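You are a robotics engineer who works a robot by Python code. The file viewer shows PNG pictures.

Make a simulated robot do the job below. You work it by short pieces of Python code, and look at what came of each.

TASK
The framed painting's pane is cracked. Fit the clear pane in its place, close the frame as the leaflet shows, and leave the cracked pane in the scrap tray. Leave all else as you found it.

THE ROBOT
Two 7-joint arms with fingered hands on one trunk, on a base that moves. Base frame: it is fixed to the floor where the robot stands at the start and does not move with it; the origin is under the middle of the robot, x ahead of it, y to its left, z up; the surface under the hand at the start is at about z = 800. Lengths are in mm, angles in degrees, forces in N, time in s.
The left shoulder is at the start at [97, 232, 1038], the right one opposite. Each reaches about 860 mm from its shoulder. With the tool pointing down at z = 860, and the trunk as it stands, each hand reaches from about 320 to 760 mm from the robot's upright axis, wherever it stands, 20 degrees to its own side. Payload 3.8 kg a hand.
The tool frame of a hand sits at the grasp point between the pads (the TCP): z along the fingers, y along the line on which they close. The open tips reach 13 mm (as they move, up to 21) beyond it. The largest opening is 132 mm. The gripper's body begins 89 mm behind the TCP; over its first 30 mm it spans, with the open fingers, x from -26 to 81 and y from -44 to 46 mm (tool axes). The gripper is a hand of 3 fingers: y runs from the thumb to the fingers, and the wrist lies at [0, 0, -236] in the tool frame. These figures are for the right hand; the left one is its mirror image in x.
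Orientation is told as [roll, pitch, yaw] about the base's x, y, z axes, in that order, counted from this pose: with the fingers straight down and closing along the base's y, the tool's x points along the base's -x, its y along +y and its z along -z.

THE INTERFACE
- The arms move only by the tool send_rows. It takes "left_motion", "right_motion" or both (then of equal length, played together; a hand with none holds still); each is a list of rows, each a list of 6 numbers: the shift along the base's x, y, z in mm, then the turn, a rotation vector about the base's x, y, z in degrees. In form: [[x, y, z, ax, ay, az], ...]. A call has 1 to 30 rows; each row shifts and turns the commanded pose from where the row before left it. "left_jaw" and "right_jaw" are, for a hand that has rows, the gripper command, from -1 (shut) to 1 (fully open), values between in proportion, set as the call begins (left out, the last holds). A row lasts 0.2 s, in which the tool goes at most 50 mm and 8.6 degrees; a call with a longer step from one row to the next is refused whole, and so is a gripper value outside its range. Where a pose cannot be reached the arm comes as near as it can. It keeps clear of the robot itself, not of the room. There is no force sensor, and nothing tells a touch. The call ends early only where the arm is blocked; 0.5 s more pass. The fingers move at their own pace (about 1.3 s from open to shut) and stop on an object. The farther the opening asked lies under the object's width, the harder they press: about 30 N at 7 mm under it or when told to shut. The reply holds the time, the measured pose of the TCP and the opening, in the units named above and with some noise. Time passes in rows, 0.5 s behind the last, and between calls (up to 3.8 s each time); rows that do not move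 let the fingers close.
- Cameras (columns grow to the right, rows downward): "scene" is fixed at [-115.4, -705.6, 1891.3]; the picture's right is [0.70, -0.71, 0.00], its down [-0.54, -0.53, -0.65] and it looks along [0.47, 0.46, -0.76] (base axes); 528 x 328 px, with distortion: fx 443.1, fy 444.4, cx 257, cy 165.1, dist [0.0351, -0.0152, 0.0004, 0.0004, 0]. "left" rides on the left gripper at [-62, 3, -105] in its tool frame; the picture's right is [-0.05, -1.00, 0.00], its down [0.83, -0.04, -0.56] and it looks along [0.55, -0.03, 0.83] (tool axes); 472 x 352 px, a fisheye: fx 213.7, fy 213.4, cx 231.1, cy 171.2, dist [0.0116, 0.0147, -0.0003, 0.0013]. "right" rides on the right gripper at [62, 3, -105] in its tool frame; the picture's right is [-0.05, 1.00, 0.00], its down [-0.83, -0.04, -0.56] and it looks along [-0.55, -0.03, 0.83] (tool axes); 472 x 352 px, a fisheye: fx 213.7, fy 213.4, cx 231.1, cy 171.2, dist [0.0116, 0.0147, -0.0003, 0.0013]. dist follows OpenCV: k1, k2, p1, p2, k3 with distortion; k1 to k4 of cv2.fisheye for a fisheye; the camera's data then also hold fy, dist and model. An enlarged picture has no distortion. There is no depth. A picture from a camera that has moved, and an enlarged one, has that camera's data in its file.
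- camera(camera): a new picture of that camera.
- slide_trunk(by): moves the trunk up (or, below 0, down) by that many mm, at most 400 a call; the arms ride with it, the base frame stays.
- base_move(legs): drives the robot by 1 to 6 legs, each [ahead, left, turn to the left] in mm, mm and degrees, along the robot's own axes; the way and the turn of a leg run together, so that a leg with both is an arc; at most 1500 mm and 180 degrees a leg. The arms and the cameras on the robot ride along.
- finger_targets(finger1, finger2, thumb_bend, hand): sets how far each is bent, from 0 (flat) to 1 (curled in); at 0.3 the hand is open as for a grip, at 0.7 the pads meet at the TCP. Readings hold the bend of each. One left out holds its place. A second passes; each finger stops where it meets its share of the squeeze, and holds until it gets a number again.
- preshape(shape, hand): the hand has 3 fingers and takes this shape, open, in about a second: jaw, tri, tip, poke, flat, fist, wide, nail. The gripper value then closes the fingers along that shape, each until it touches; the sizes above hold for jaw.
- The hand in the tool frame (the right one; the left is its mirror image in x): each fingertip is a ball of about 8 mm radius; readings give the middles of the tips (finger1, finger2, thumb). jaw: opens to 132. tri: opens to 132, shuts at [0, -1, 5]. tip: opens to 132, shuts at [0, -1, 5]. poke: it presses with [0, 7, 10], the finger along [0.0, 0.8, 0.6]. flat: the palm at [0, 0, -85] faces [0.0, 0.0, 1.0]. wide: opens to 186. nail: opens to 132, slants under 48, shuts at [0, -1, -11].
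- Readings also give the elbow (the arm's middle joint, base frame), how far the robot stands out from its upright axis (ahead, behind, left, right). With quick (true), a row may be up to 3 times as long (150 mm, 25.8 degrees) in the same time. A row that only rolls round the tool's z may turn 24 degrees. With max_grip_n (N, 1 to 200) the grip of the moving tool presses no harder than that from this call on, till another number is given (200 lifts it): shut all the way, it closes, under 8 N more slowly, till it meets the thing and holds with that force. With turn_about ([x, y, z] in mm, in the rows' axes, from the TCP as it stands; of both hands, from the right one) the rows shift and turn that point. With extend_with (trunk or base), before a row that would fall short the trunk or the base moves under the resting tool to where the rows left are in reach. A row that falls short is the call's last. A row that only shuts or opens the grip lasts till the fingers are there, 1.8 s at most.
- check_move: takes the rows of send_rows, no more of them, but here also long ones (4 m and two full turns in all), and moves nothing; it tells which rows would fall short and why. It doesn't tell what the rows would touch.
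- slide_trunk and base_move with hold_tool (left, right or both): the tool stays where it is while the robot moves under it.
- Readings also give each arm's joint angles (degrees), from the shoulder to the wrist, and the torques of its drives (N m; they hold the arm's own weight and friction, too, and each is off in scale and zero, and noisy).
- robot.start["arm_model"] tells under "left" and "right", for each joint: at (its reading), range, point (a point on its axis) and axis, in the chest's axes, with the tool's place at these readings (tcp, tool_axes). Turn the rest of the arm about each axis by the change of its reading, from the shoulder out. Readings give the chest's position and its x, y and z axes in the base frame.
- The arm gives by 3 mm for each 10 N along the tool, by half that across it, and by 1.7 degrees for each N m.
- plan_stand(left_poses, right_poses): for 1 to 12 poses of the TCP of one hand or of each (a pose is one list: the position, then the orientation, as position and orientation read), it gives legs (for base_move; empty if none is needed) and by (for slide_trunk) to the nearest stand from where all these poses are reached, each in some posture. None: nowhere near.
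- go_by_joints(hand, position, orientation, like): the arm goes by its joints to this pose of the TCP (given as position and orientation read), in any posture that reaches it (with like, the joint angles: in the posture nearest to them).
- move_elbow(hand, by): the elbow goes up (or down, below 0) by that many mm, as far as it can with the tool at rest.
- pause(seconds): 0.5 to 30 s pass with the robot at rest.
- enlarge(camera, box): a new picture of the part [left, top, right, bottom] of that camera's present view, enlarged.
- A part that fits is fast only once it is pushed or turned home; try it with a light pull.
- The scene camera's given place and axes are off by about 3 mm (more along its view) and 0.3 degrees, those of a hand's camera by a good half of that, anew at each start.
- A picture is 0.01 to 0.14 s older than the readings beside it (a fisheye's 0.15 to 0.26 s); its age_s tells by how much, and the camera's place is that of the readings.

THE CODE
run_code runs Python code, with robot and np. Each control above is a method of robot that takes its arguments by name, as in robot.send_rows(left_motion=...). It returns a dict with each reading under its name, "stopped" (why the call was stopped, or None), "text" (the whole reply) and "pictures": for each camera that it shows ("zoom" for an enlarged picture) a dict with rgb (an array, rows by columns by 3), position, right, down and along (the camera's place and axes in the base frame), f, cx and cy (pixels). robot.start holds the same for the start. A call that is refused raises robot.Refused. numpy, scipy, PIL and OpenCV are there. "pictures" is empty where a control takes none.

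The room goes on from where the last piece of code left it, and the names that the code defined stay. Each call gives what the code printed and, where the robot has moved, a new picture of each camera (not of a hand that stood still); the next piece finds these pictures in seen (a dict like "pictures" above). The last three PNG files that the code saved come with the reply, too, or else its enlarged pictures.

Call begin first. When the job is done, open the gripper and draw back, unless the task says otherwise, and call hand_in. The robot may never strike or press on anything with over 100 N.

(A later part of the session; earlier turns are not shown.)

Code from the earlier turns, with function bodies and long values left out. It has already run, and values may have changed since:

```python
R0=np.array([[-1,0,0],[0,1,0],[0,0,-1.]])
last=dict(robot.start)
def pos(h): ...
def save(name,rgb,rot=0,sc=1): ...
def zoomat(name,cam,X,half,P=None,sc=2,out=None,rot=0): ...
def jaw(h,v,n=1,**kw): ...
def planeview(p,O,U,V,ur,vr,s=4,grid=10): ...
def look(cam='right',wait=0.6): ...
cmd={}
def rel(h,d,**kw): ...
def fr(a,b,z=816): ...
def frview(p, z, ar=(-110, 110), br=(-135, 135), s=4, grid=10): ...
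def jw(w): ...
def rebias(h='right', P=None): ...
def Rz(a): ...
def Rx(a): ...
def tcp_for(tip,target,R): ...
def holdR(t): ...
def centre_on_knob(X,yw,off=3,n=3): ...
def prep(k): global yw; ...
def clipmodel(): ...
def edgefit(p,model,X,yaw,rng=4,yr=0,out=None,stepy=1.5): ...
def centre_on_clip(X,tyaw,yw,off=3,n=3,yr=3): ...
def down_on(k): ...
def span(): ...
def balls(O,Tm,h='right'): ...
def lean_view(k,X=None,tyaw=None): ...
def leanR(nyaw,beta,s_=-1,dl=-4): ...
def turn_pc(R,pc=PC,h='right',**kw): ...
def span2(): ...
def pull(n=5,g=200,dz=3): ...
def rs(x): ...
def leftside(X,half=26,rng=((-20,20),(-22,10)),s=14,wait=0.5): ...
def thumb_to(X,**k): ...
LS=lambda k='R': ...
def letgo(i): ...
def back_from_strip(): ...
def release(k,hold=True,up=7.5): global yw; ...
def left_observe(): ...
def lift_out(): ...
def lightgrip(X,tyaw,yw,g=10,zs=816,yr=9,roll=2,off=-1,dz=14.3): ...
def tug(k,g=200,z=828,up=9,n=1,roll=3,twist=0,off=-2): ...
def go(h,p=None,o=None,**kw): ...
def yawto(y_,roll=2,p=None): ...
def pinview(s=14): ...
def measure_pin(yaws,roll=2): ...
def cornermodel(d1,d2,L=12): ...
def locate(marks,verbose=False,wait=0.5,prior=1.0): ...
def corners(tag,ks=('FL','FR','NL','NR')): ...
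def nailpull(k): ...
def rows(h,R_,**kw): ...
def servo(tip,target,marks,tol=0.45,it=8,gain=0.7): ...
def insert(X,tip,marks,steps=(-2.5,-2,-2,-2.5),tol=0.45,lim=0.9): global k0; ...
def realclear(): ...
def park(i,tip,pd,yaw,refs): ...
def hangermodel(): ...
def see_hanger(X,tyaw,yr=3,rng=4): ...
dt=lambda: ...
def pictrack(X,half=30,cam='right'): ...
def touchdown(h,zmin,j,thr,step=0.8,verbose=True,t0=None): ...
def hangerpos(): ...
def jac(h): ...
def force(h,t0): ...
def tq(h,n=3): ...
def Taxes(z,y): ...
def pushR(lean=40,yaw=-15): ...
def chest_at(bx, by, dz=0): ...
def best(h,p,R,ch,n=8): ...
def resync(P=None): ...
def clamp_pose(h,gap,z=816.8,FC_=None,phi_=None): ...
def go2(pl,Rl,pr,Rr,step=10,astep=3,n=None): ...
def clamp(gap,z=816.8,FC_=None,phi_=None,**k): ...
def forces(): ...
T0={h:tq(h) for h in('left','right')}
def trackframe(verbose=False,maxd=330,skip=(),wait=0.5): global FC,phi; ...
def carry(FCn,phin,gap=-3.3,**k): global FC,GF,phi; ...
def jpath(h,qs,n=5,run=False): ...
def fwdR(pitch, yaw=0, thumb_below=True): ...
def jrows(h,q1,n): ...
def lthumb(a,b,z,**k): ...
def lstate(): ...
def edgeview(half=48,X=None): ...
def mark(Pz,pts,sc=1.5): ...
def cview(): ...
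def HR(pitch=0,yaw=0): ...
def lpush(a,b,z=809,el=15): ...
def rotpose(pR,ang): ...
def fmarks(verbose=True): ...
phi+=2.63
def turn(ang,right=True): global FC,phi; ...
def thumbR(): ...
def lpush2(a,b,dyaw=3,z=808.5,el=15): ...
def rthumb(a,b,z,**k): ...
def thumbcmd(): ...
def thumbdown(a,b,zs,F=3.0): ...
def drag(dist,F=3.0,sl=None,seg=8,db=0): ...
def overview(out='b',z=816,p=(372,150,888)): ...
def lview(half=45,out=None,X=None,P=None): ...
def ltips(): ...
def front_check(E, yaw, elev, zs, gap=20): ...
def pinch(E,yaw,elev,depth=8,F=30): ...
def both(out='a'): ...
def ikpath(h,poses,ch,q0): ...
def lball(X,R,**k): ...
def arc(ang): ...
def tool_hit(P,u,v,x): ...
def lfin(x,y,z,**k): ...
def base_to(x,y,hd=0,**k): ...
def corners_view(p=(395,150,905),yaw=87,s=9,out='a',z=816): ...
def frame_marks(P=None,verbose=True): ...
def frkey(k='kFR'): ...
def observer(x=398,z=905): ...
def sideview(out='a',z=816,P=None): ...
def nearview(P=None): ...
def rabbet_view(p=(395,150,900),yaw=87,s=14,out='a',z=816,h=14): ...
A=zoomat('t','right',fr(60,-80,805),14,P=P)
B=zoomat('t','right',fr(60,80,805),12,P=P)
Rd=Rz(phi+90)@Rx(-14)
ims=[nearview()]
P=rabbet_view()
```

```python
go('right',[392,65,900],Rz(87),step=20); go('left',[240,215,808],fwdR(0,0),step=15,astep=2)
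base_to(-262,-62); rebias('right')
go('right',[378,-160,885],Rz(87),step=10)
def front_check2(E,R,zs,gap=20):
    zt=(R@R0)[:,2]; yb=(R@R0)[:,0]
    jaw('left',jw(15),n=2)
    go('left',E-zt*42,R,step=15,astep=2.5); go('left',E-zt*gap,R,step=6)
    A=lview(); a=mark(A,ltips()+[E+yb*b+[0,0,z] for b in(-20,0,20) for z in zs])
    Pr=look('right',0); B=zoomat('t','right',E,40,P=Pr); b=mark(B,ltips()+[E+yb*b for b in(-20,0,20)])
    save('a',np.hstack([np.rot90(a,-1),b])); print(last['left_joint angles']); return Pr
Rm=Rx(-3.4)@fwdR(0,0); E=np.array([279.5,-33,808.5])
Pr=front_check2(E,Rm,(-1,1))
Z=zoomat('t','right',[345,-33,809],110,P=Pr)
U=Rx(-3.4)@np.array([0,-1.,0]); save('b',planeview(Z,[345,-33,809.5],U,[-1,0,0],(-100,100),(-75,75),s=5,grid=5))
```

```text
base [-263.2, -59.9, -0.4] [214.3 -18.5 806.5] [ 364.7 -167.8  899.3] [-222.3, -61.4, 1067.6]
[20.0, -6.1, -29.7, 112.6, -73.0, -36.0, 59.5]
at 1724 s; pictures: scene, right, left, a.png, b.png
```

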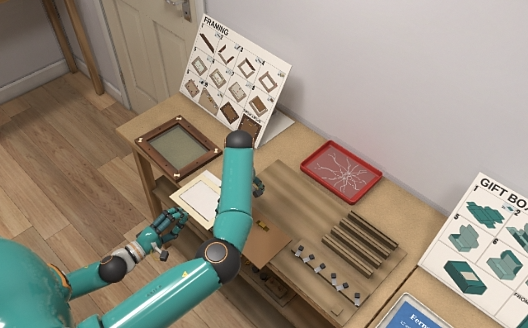

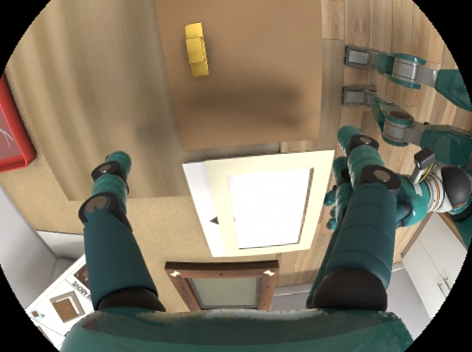

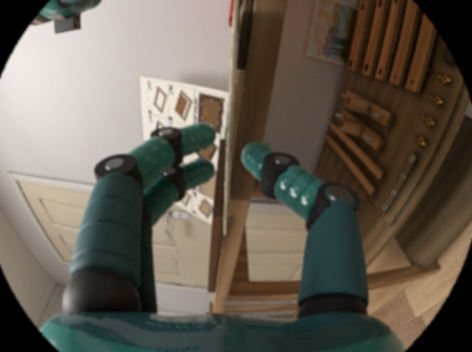

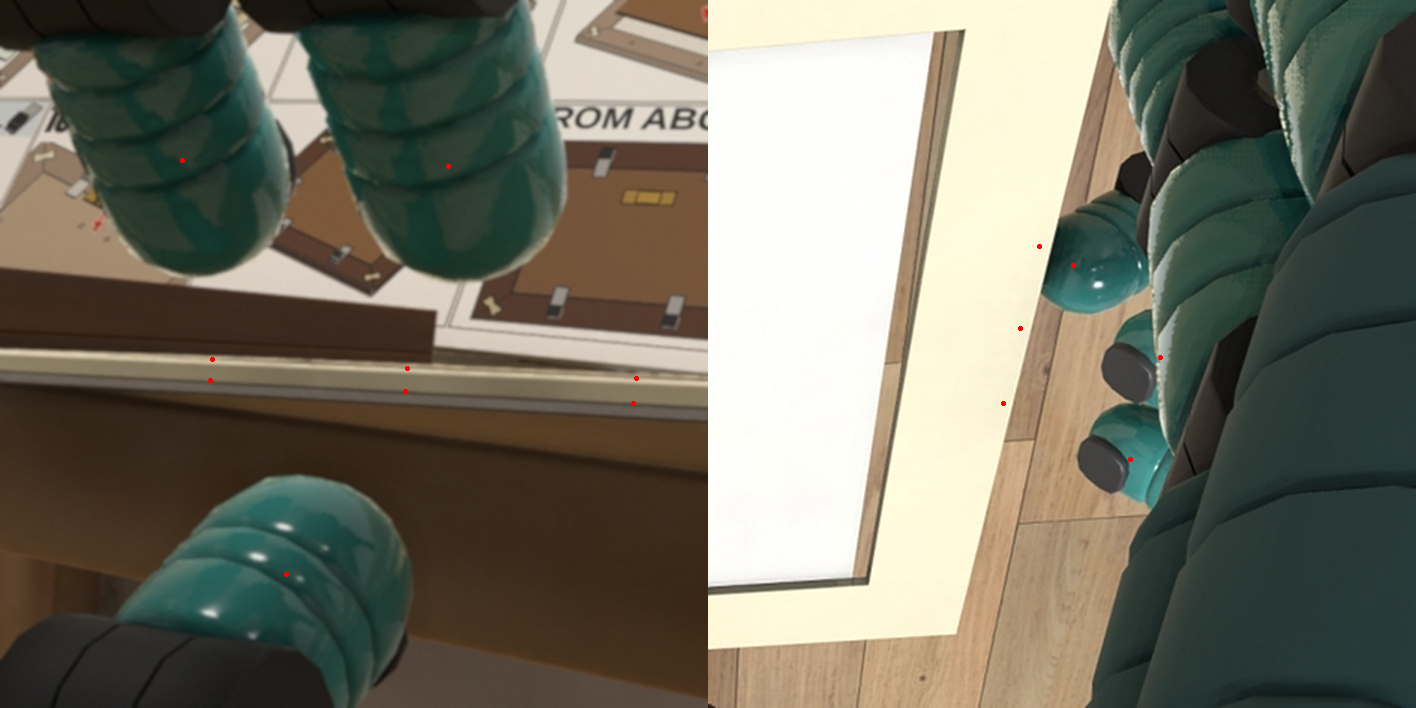

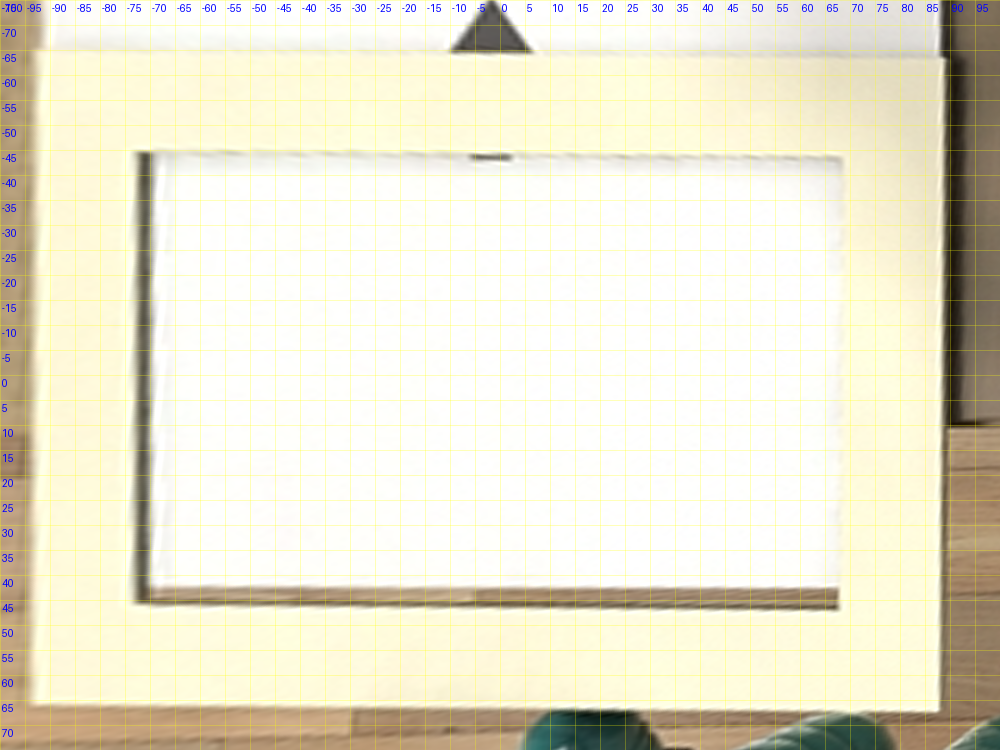

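```python
def pinch2(E,R,depth=8,F=30):
    zt=(R@R0)[:,2]; T0['left']=tq('left',1)
    go('left',E-zt*4,R,step=4); go('left',E+zt*depth,R,step=2.5); tq('left',1); f=force('left',T0['left']); print('before',f)
    assert np.linalg.norm(f)<3.5
    jaw('left',-1,n=5,max_grip_n=F); tq('left',1); print(last['left_width'],last['left_fingertips'],force('left',T0['left']))
Rm=Rx(-3.4)@fwdR(0,-0.45); E=np.array([278.5,-31,808.7]); pinch2(E,Rm,depth=5.8)
go('left',cmd['left'][0]+[0,0,5],Rx(-3.4)@fwdR(4,-0.45),step=1,astep=1)
go('left',cmd['left'][0]+[0,0,15],fwdR(4,0),step=2.5,astep=1)
Pl,Pr=both('b')
go('left',[295,-28,858],fwdR(4,0),step=6); go('right',[378,-160,905],Rz(87),step=10)
base_to(-240,168); rebias('right')
jaw('right',jw(80),n=2); observer(); 
lball(fr(-111,0,848),fwdR(1,phi),step=6,astep=2); print(realclear(),last['left_joint angles'],last['left_fingertips'])
P=sideview()
```

```text
before [ 3.74 -0.13  0.02]
Traceback (most recent call last):
  File "code193", line 6, in <module>
    Rm=Rx(-3.4)@fwdR(0,-0.45); E=np.array([278.5,-31,808.7]); pinch2(E,Rm,depth=5.8)
                                                              ~~~~~~^^^^^^^^^^^^^^^^
  File "code193", line 4, in pinch2
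    assert np.linalg.norm(f)<3.5
           ^^^^^^^^^^^^^^^^^^^^^
AssertionError
at 1728 s; pictures: scene, left
```

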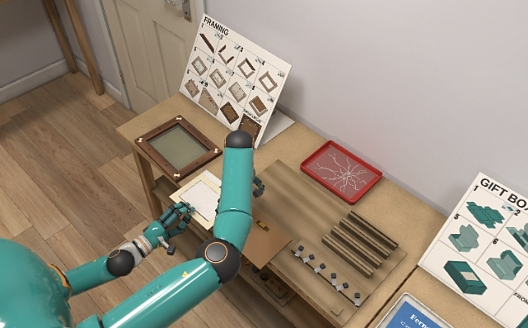

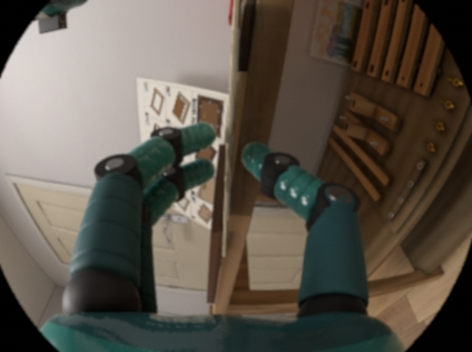

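```python
A=lview(); Pr=look('right',0); B=zoomat('t','right',E,40,P=Pr); save('a',np.hstack([np.rot90(A['rgb'],-1),B['rgb']]),0,1.5); print(ltips(),pos('left'),cmd['left'][0]); tq('left',2); print(force('left',T0['left']))
```

```text
[array([289.43, -42.02, 823.06]), array([289.83, -17.59, 822.85]), array([288.87, -31.78, 790.41])] [284.6 -30.9 807.4] [284.3  -31.05 808.7 ]
[ 3.85 -0.14 -0.1 ]
at 1729 s; pictures: scene, a.png
```

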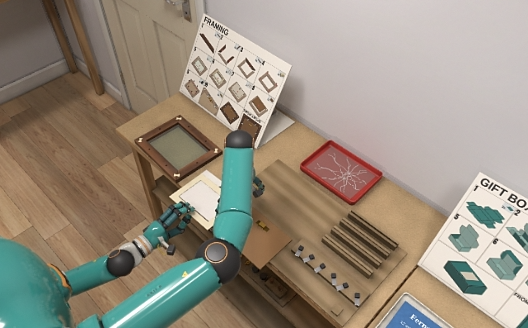

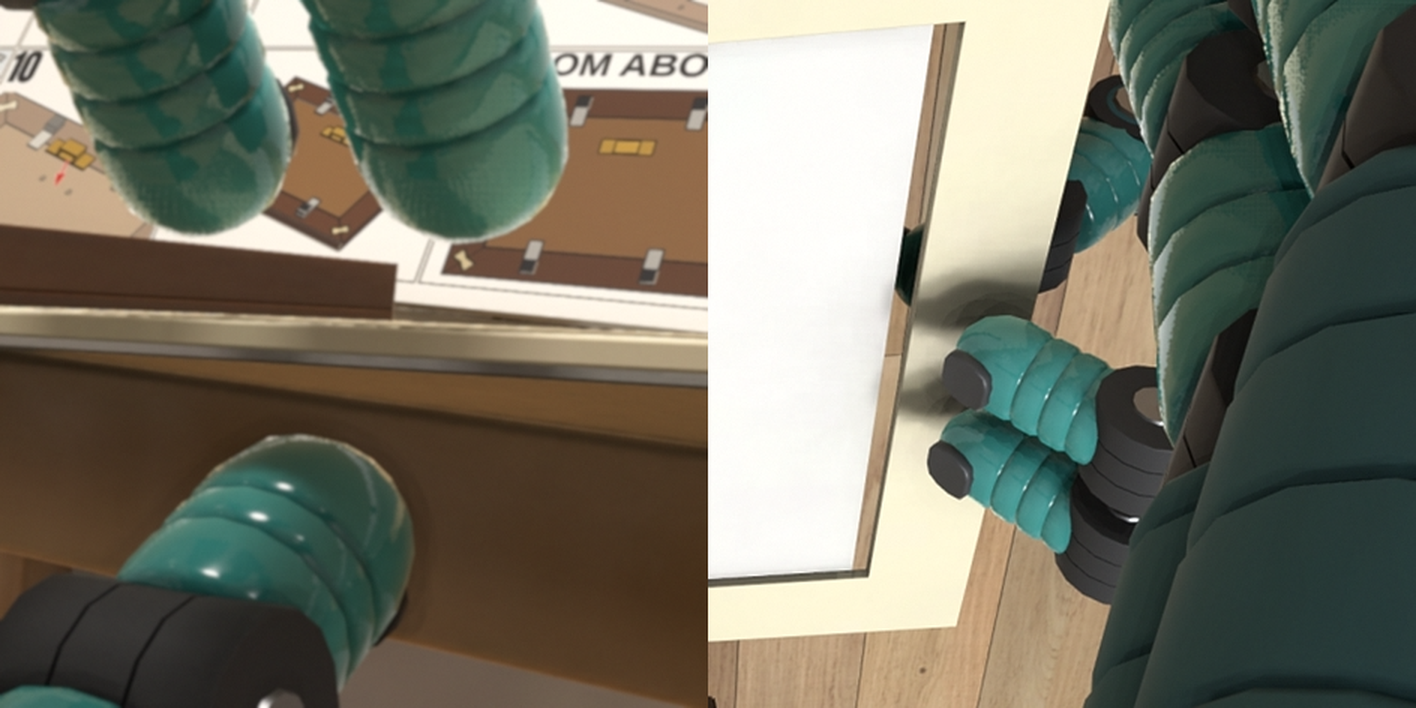

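```python
def pinch2(E,R,depth=8,F=30):
    zt=(R@R0)[:,2]
    go('left',E-zt*4,R,step=4); T0['left']=tq('left',1); go('left',E+zt*depth,R,step=2.5); tq('left',1); f=force('left',T0['left']); print('before',f)
    assert np.linalg.norm(f)<4.5
    jaw('left',-1,n=5,max_grip_n=F); tq('left',1); print(last['left_width'],last['left_fingertips'],force('left',T0['left']))
rel('left',[0,0,0.6],n=2); jaw('left',-1,n=5,max_grip_n=30); tq('left',1); print(last['left_fingertips'])
go('left',cmd['left'][0]+[0,0,5],Rx(-3.4)@fwdR(4,-0.45),step=1,astep=1)
go('left',cmd['left'][0]+[0,0,15],fwdR(4,0),step=2.5,astep=1)
Pl,Pr=both('b')
go('left',[295,-28,858],fwdR(4,0),step=6); go('right',[378,-160,905],Rz(87),step=10)
base_to(-240,168); rebias('right')
jaw('right',jw(80),n=2); observer(); 
lball(fr(-111,0,848),fwdR(1,phi),step=6,astep=2); print(realclear(),last['left_joint angles'],last['left_fingertips'])
P=sideview()
```

```text
[[-12.3, 6.9, 5.3], [12.0, 7.5, 5.0], [0.3, -5.9, 4.1]]
base [-243.1, 166.3, -0.2] [317.5 205.7 857. ] [402.8  73.5 906.8] [-199.7, 168.0, 1068.7]
[121.7, 20.9, -68.4, 37.6, 87.5, -97.3, -133.7] (30, 10, 10)
(39, 10, 10) [27.9, -2.0, -26.9, 115.6, -57.2, -38.1, 45.4] [[-12.3, 6.9, 5.3], [12.0, 7.5, 5.0], [0.3, -5.9, 4.1]]
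cam [ -31.75  -90.92 1009.67]
at 1747 s; pictures: scene, right, left, b.png, a.png
```

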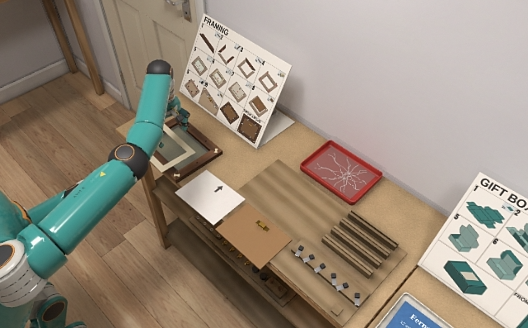

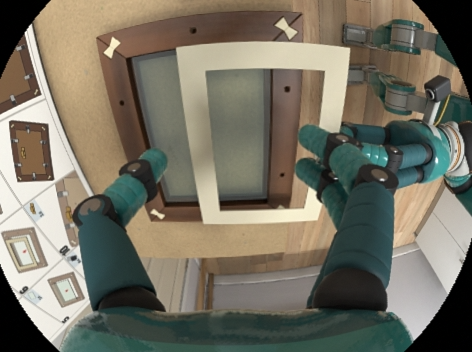

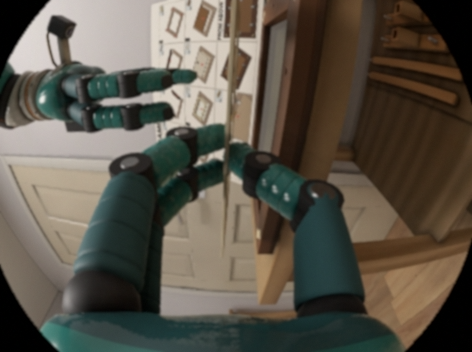

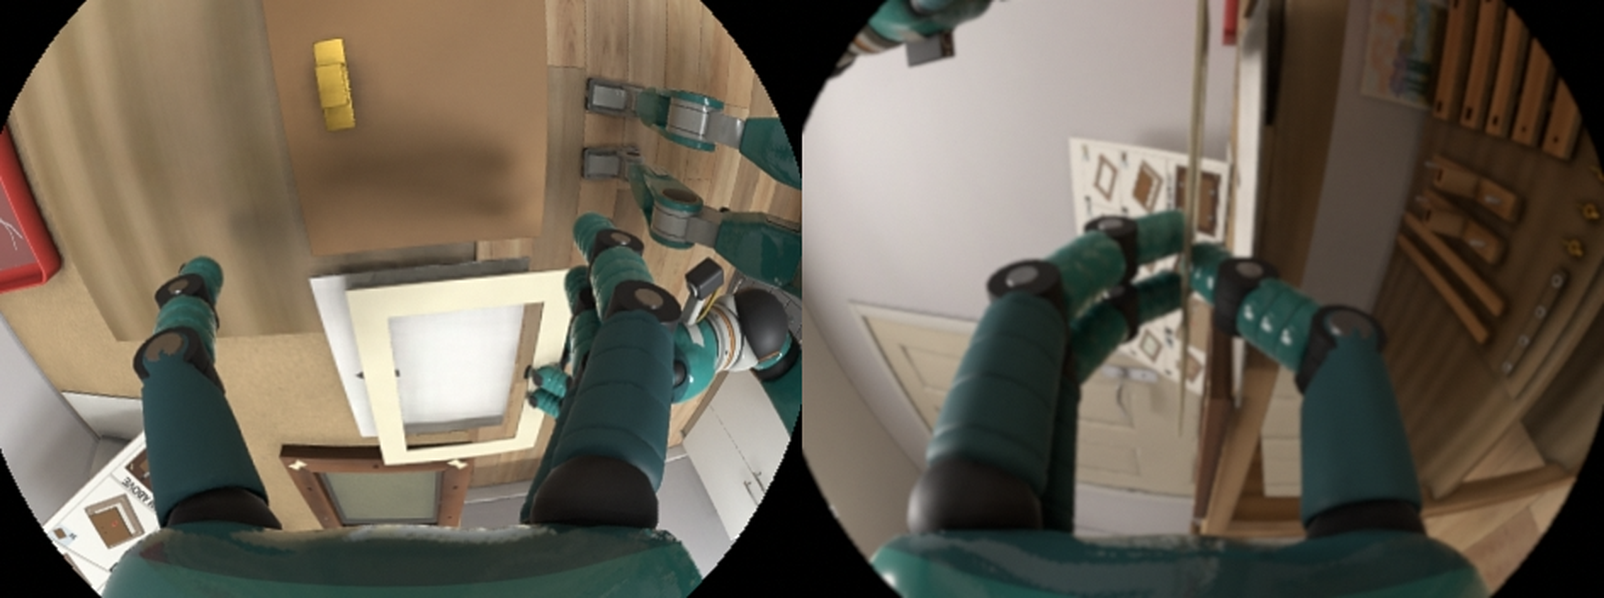

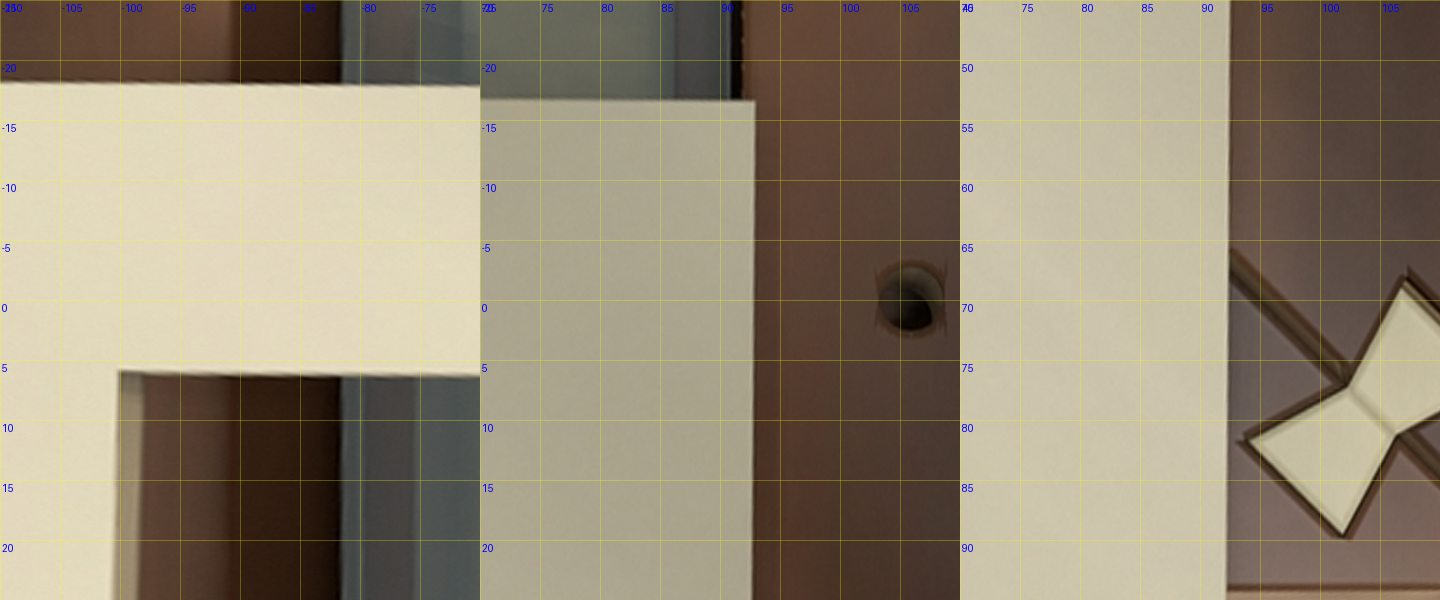

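```python
lball(fr(-111,1.5,838),fwdR(-6.5,phi+0.25),step=2,astep=1); T0['left']=tq('left',2)
P=sideview()
```

```text
cam [ -31.75  -90.92 1009.67]
at 1751 s; pictures: scene, left, a.png
```

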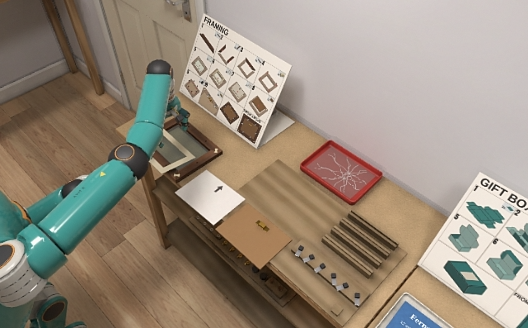

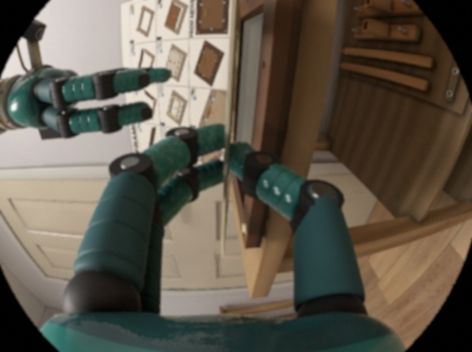

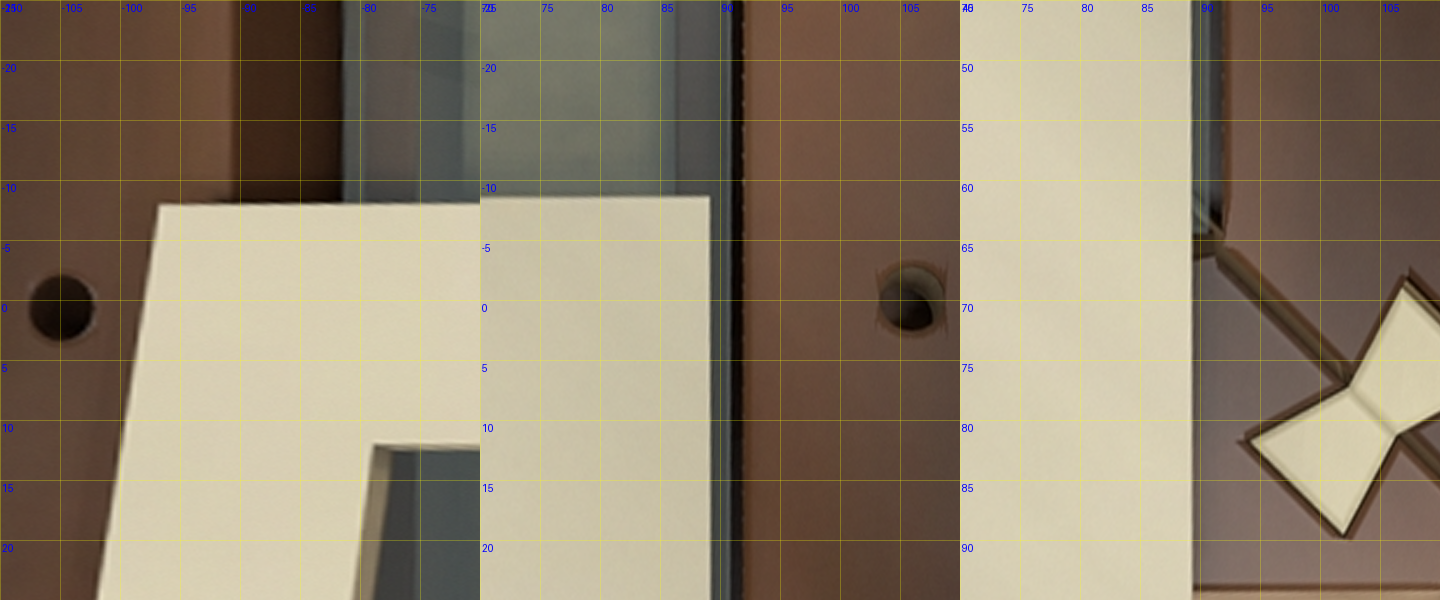

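```python
lball(fr(-111,0.4,836.5),fwdR(-6.5,phi+0.2),step=0.5,astep=1)
P=sideview()
```

```text
cam [ -31.75  -90.92 1009.77]
at 1752 s; pictures: scene, a.png
```

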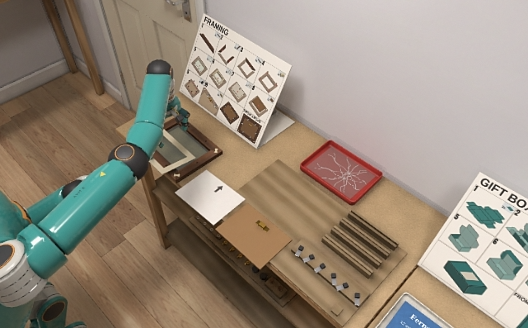

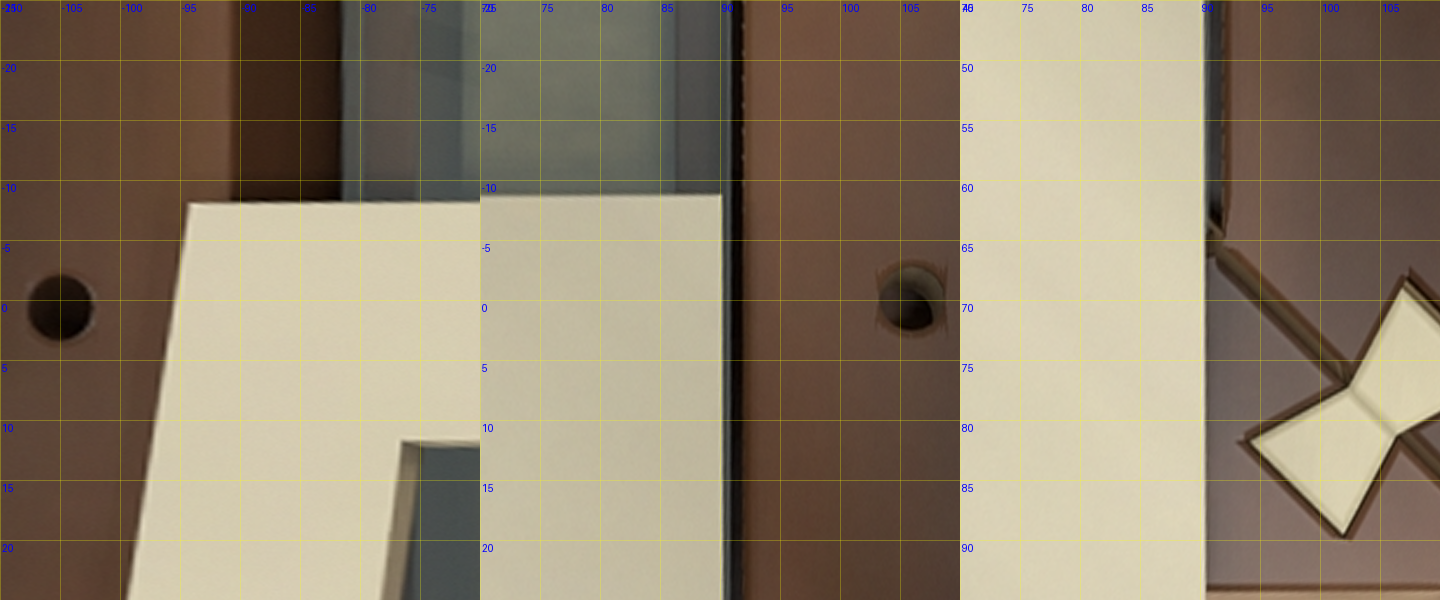

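```python
lball(fr(-111,0.1,829),fwdR(-6.5,phi+0.15),step=1,astep=1); P=sideview('b')
lball(fr(-111,0.1,823.6),fwdR(-6.5,phi+0.15),step=0.8,astep=1); tq('left',1); print(force('left',T0['left'])); P=sideview()
```

```text
cam [ -31.75  -90.92 1009.67]
[-1.99  0.16 -0.35]
cam [ -31.75  -90.92 1009.77]
at 1757 s; pictures: scene, left, b.png, a.png
```

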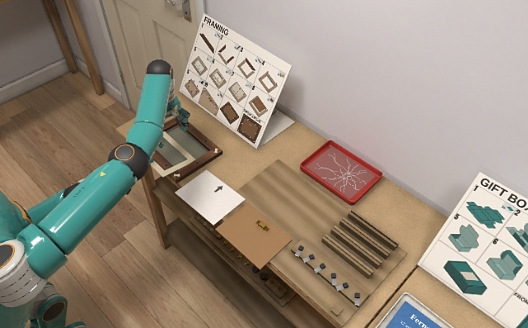

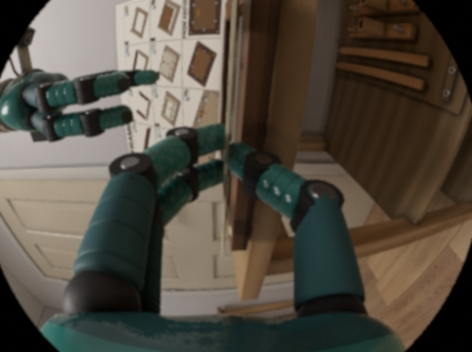

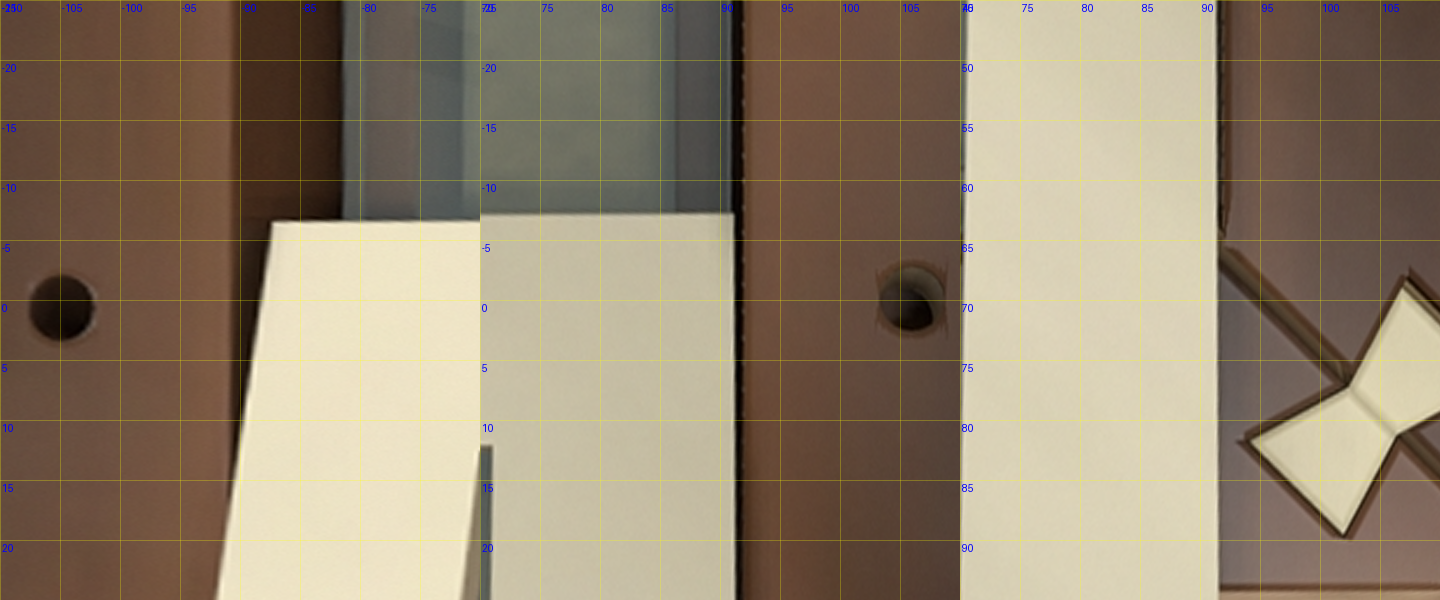

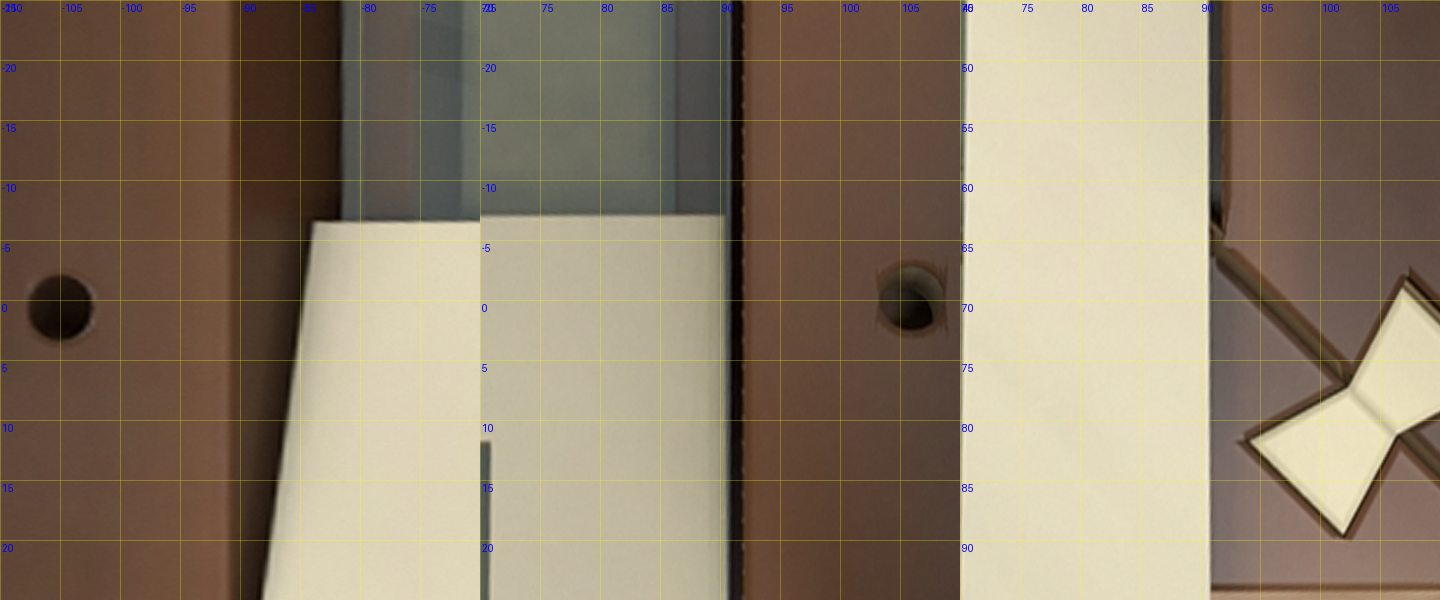

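```python
ua=Rz(phi)@np.array([1.,0,0]); ub=Rz(phi)@np.array([0,1.,0])
def release():
    jaw('left',jw(15),n=4); rel('left',-30*ua+[0,0,3],step=3)
fm=np.array([0,43,5.5]); 
def lpush3(a,z,b=0,el=0,**k):
    R=fwdR(el,phi); return go('left',tcp_for(fm,fr(a,b,z),R),R,**k)
def pushview(P=None,a0=-75):
    P=P or look(); A=zoomat('t','right',fr(a0,-50),55,P=P); return frview(A,816,ar=(a0-30,a0+30),br=(-100,20),s=5,grid=10)
release()
rel('left',-10*ua); jaw('left',jw(70),n=3)
lpush3(-145,827,step=6); lpush3(-131,826.5,step=3); T0['left']=tq('left',2); print(realclear(),last['left_joint angles'])
i0=pushview(a0=-110)
lpush3(-100,825.6,step=2); i1=pushview(a0=-90); tq('left',1); print(force('left',T0['left']),realclear())
lpush3(-80,825.0,step=1.5); i2=pushview(); tq('left',1); print(force('left',T0['left']),realclear())
A=lview(50,X=fr(-76,0,820)); save('b',np.rot90(A['rgb'],-1),0,1.5)
save('a',np.vstack([i0,i1,i2]))
```

```text
(75, 10, 10) [20.4, -3.3, -26.7, 109.9, -70.8, -30.2, 59.1]
[ 4.21 -0.54  0.05] (57, 11, 10)
[ 8.72 -0.8  -0.28] (46, 11, 10)
at 1778 s; pictures: scene, left, b.png, a.png
```

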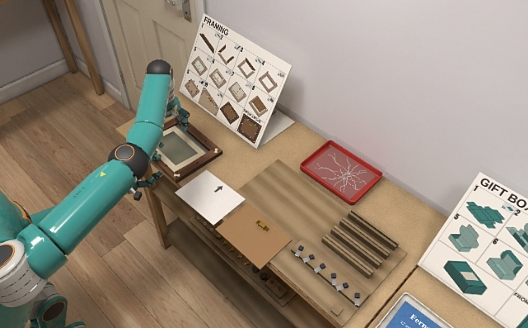

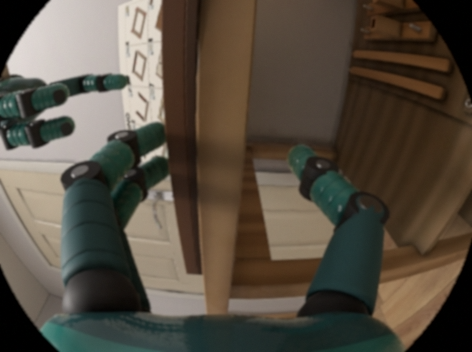

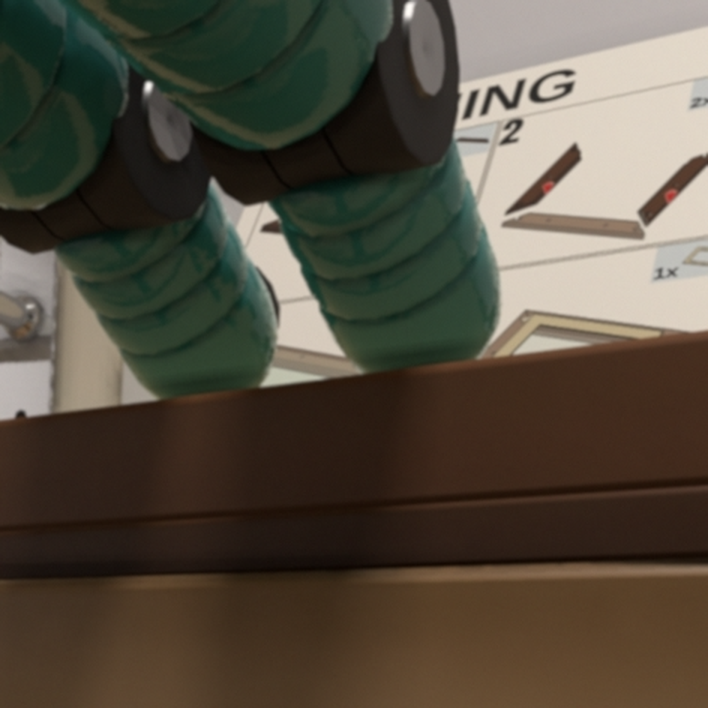

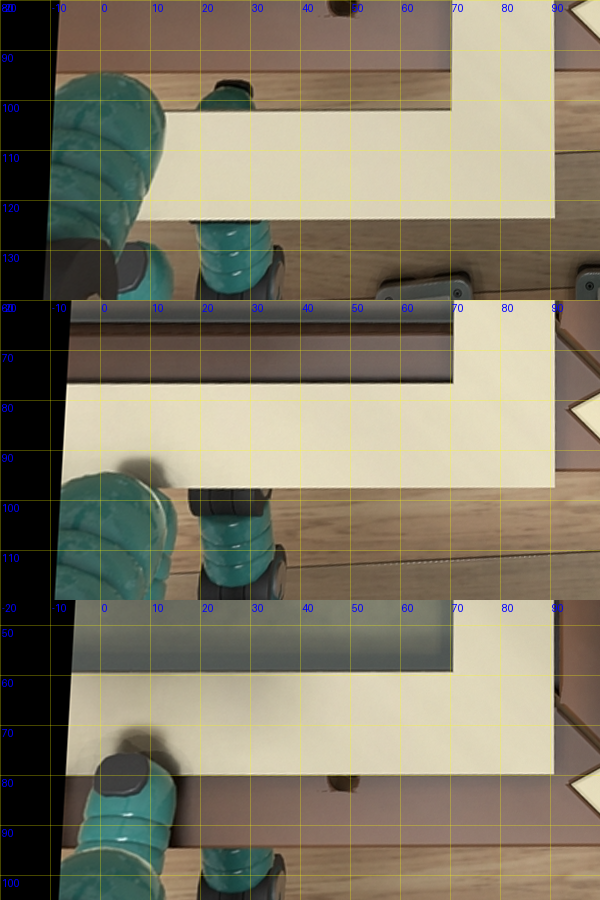

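```python
lpush3(-84,825,step=1.5); lpush3(-84,823.6,step=0.7); T0['left']=tq('left',1)
lpush3(-76,823.4,step=1); i0=pushview(); tq('left',1); print(force('left',T0['left']))
lpush3(-71,823.3,step=0.8); i1=pushview(); tq('left',1); print(force('left',T0['left']))
lpush3(-68,823.3,step=0.6); i2=pushview(); tq('left',1); print(force('left',T0['left']))
save('a',np.vstack([i0,i1,i2]))
```

```text
[0.65 0.14 0.08]
[ 2.42 -0.13 -0.53]
[ 1.32 -0.12  0.09]
at 1788 s; pictures: scene, left, a.png
```

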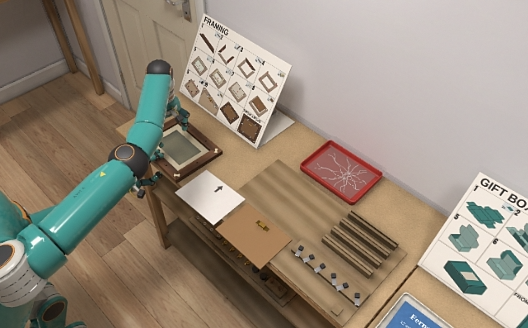

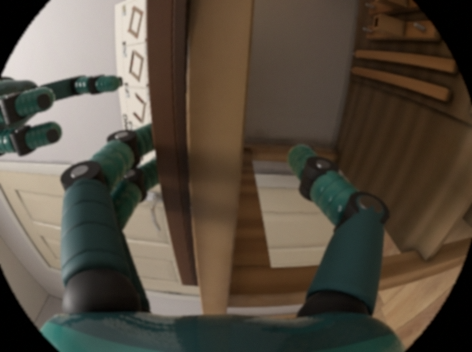

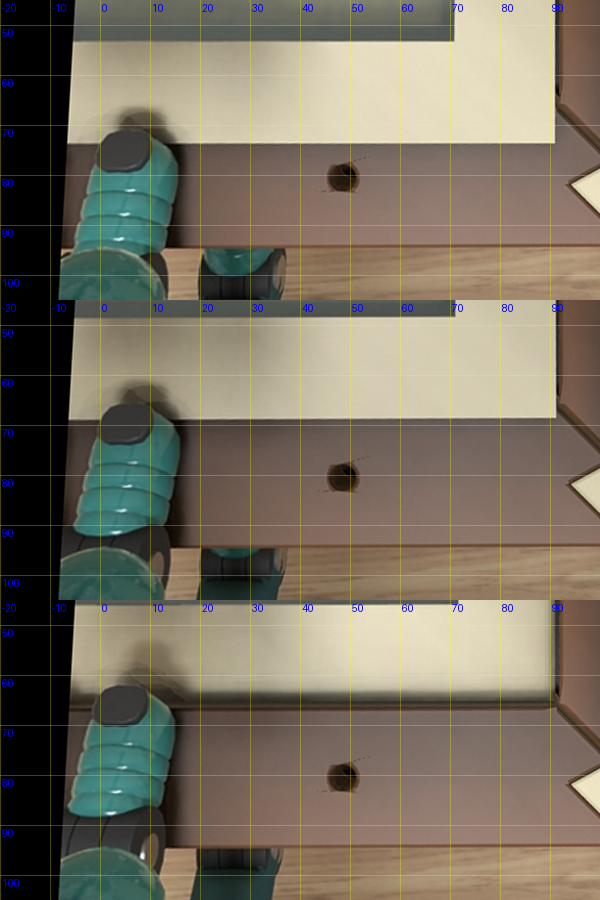

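```python
def lback():
    lpush3(-75,828,step=2); lpush3(-165,830,step=10); jaw('left',jw(15),n=3); go('left',[240,215,808],fwdR(0,0),step=15,astep=2)
lback(); jaw('right',1,n=2)
P=rabbet_view(out='b')
go('right',[392,65,900],Rz(87),step=20)
base_to(-244,-62); rebias('right')
go('right',[392,-160,885],Rz(87),step=10)
Rm=Rx(-3.4)@fwdR(0,0); E=np.array([302.5,-32,806.6])
Pr=front_check2(E,Rm,(-1,1))
Z=zoomat('t','right',[368,-32,807],110,P=Pr)
save('c',planeview(Z,[368,-32,807.5],U,[-1,0,0],(-100,100),(-75,75),s=4.5,grid=5))
```

```text
frame [428.03 197.22] -3.27 n 10 res [0.3 0.4 0.5 0.5 0.6 0.3 0.2 0.5 0.6 0.5]
base [-239.5, -62.5, 0.0] [238.9 -10.4 808.7] [ 392.2 -161.   898.6] [-199.6, -59.4, 1070.2]
[20.7, -5.5, -30.5, 111.7, -73.7, -36.6, 61.1]
at 1808 s; pictures: scene, right, left, b.png, a.png, c.png
```

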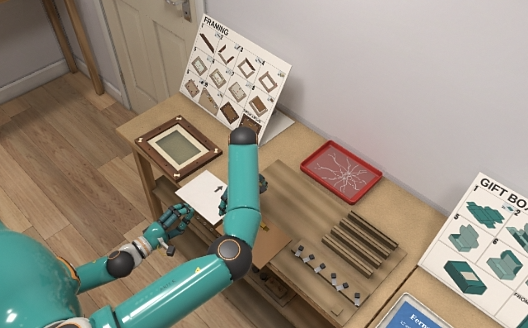

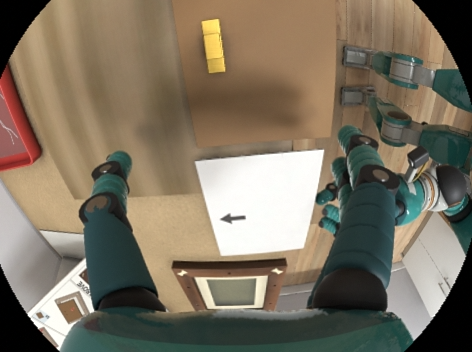

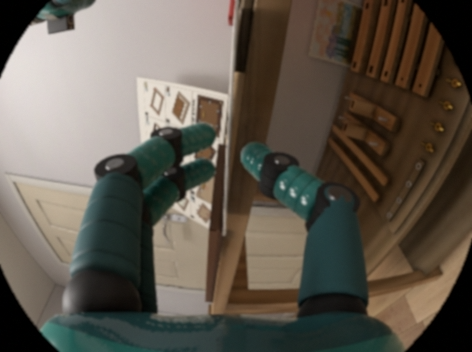

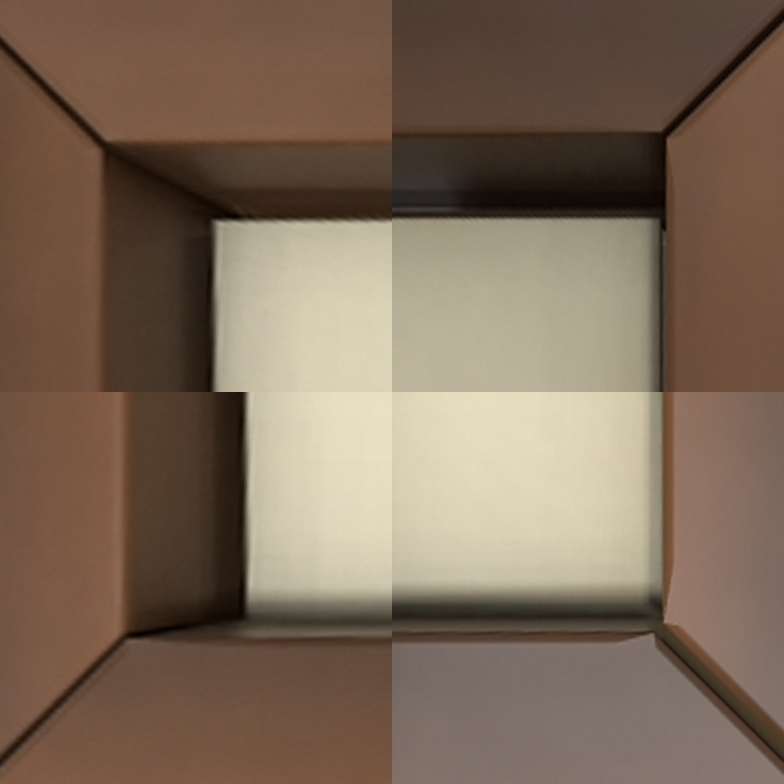

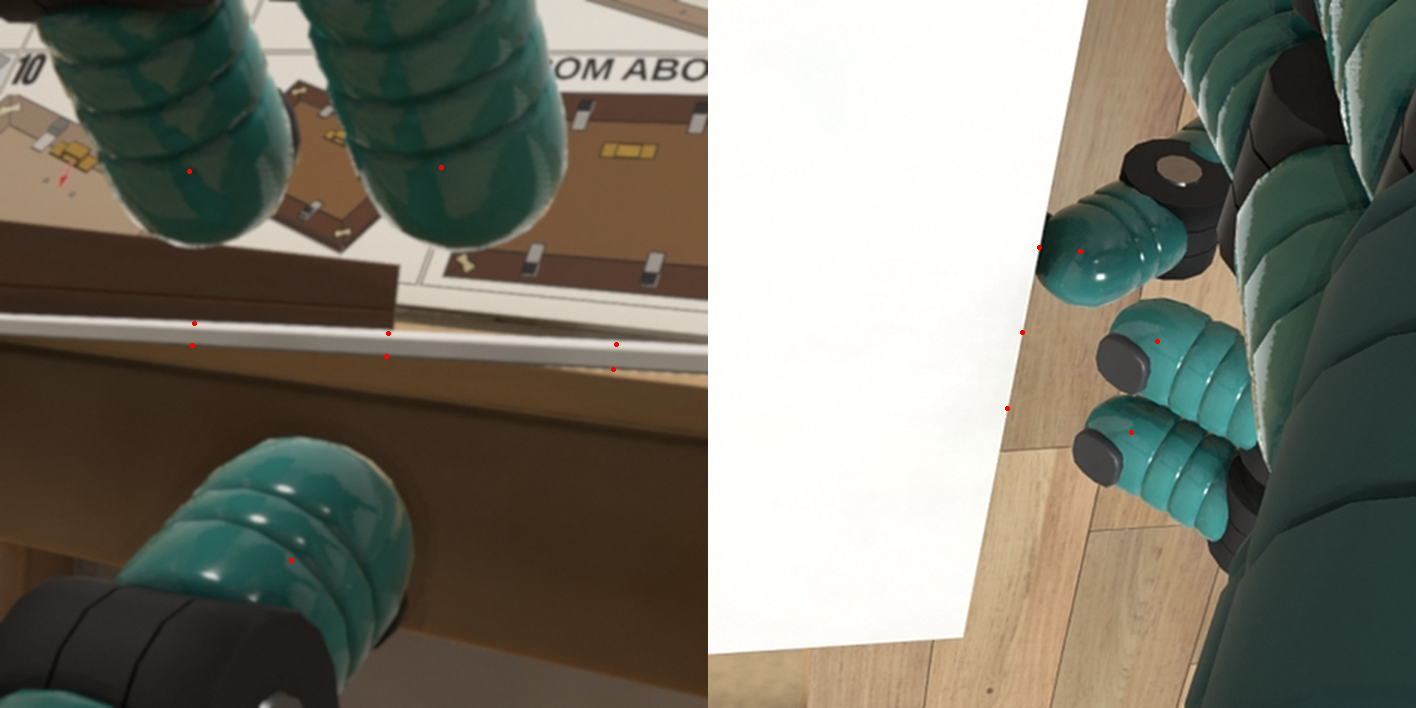

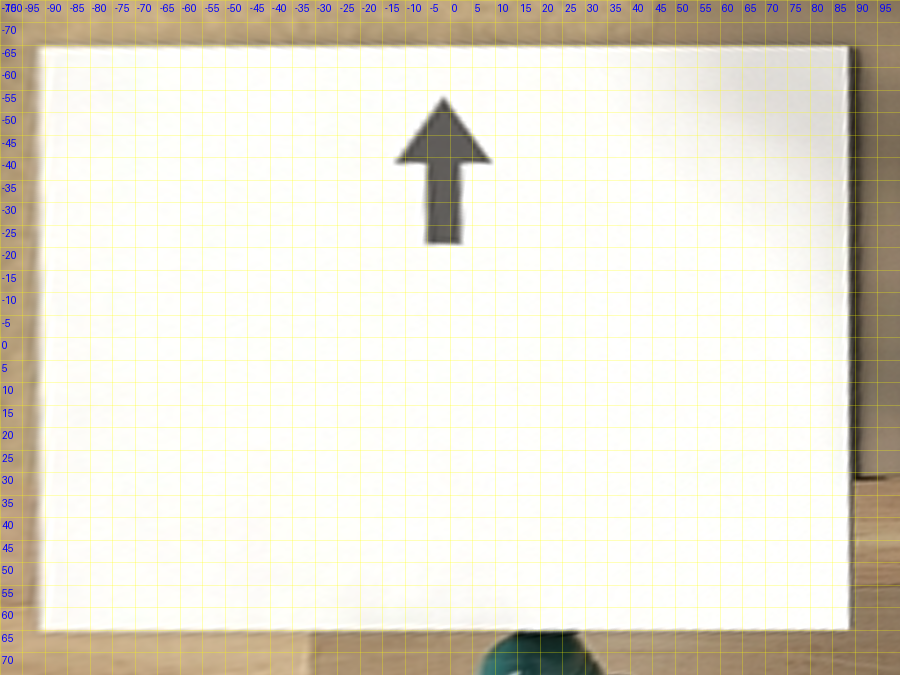

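```python
E=np.array([302.8,-30.8,806.8]); pinch2(E,Rm,depth=6.5)
go('left',cmd['left'][0]+[0,0,5],Rx(-3.4)@fwdR(4,0),step=1,astep=1)
go('left',cmd['left'][0]+[0,0,15],fwdR(4,0),step=2.5,astep=1)
Pl,Pr=both('b')
go('left',[312,-28,852],fwdR(4,0),step=6); go('right',[392,-160,905],Rz(87),step=10)
base_to(-240,168); rebias('right')
jaw('right',jw(80),n=2)
lball(fr(-110,0,848),fwdR(0,phi),step=6,astep=2); observer()
lball(fr(-110,0,842),fwdR(-3,phi),step=2,astep=1); print(realclear(),last['left_joint angles'],last['left_fingertips'])
P=sideview()
```

```text
before [ 0.63 -0.13  0.03]
0.0 [[-12.4, 5.9, 4.1], [11.9, 5.8, 5.3], [-0.2, -6.6, 3.3]] [ 1.08 -0.45 -0.47]
base [-243.7, 175.5, 0.3] [309.9 208.2 851.6] [391.   76.8 904.4] [-200.9, 174.3, 1069.3]
[120.7, 22.5, -66.6, 39.6, 86.0, -98.1, -133.6] (39, 10, 10)
(42, 10, 10) [29.7, -2.8, -27.7, 115.7, -51.8, -43.2, 40.2] [[-12.4, 5.9, 4.1], [12.3, 6.1, 4.2], [-0.2, -6.6, 3.3]]
cam [ -32.03  -89.44 1011.57]
at 1830 s; pictures: scene, right, left, b.png, a.png
```

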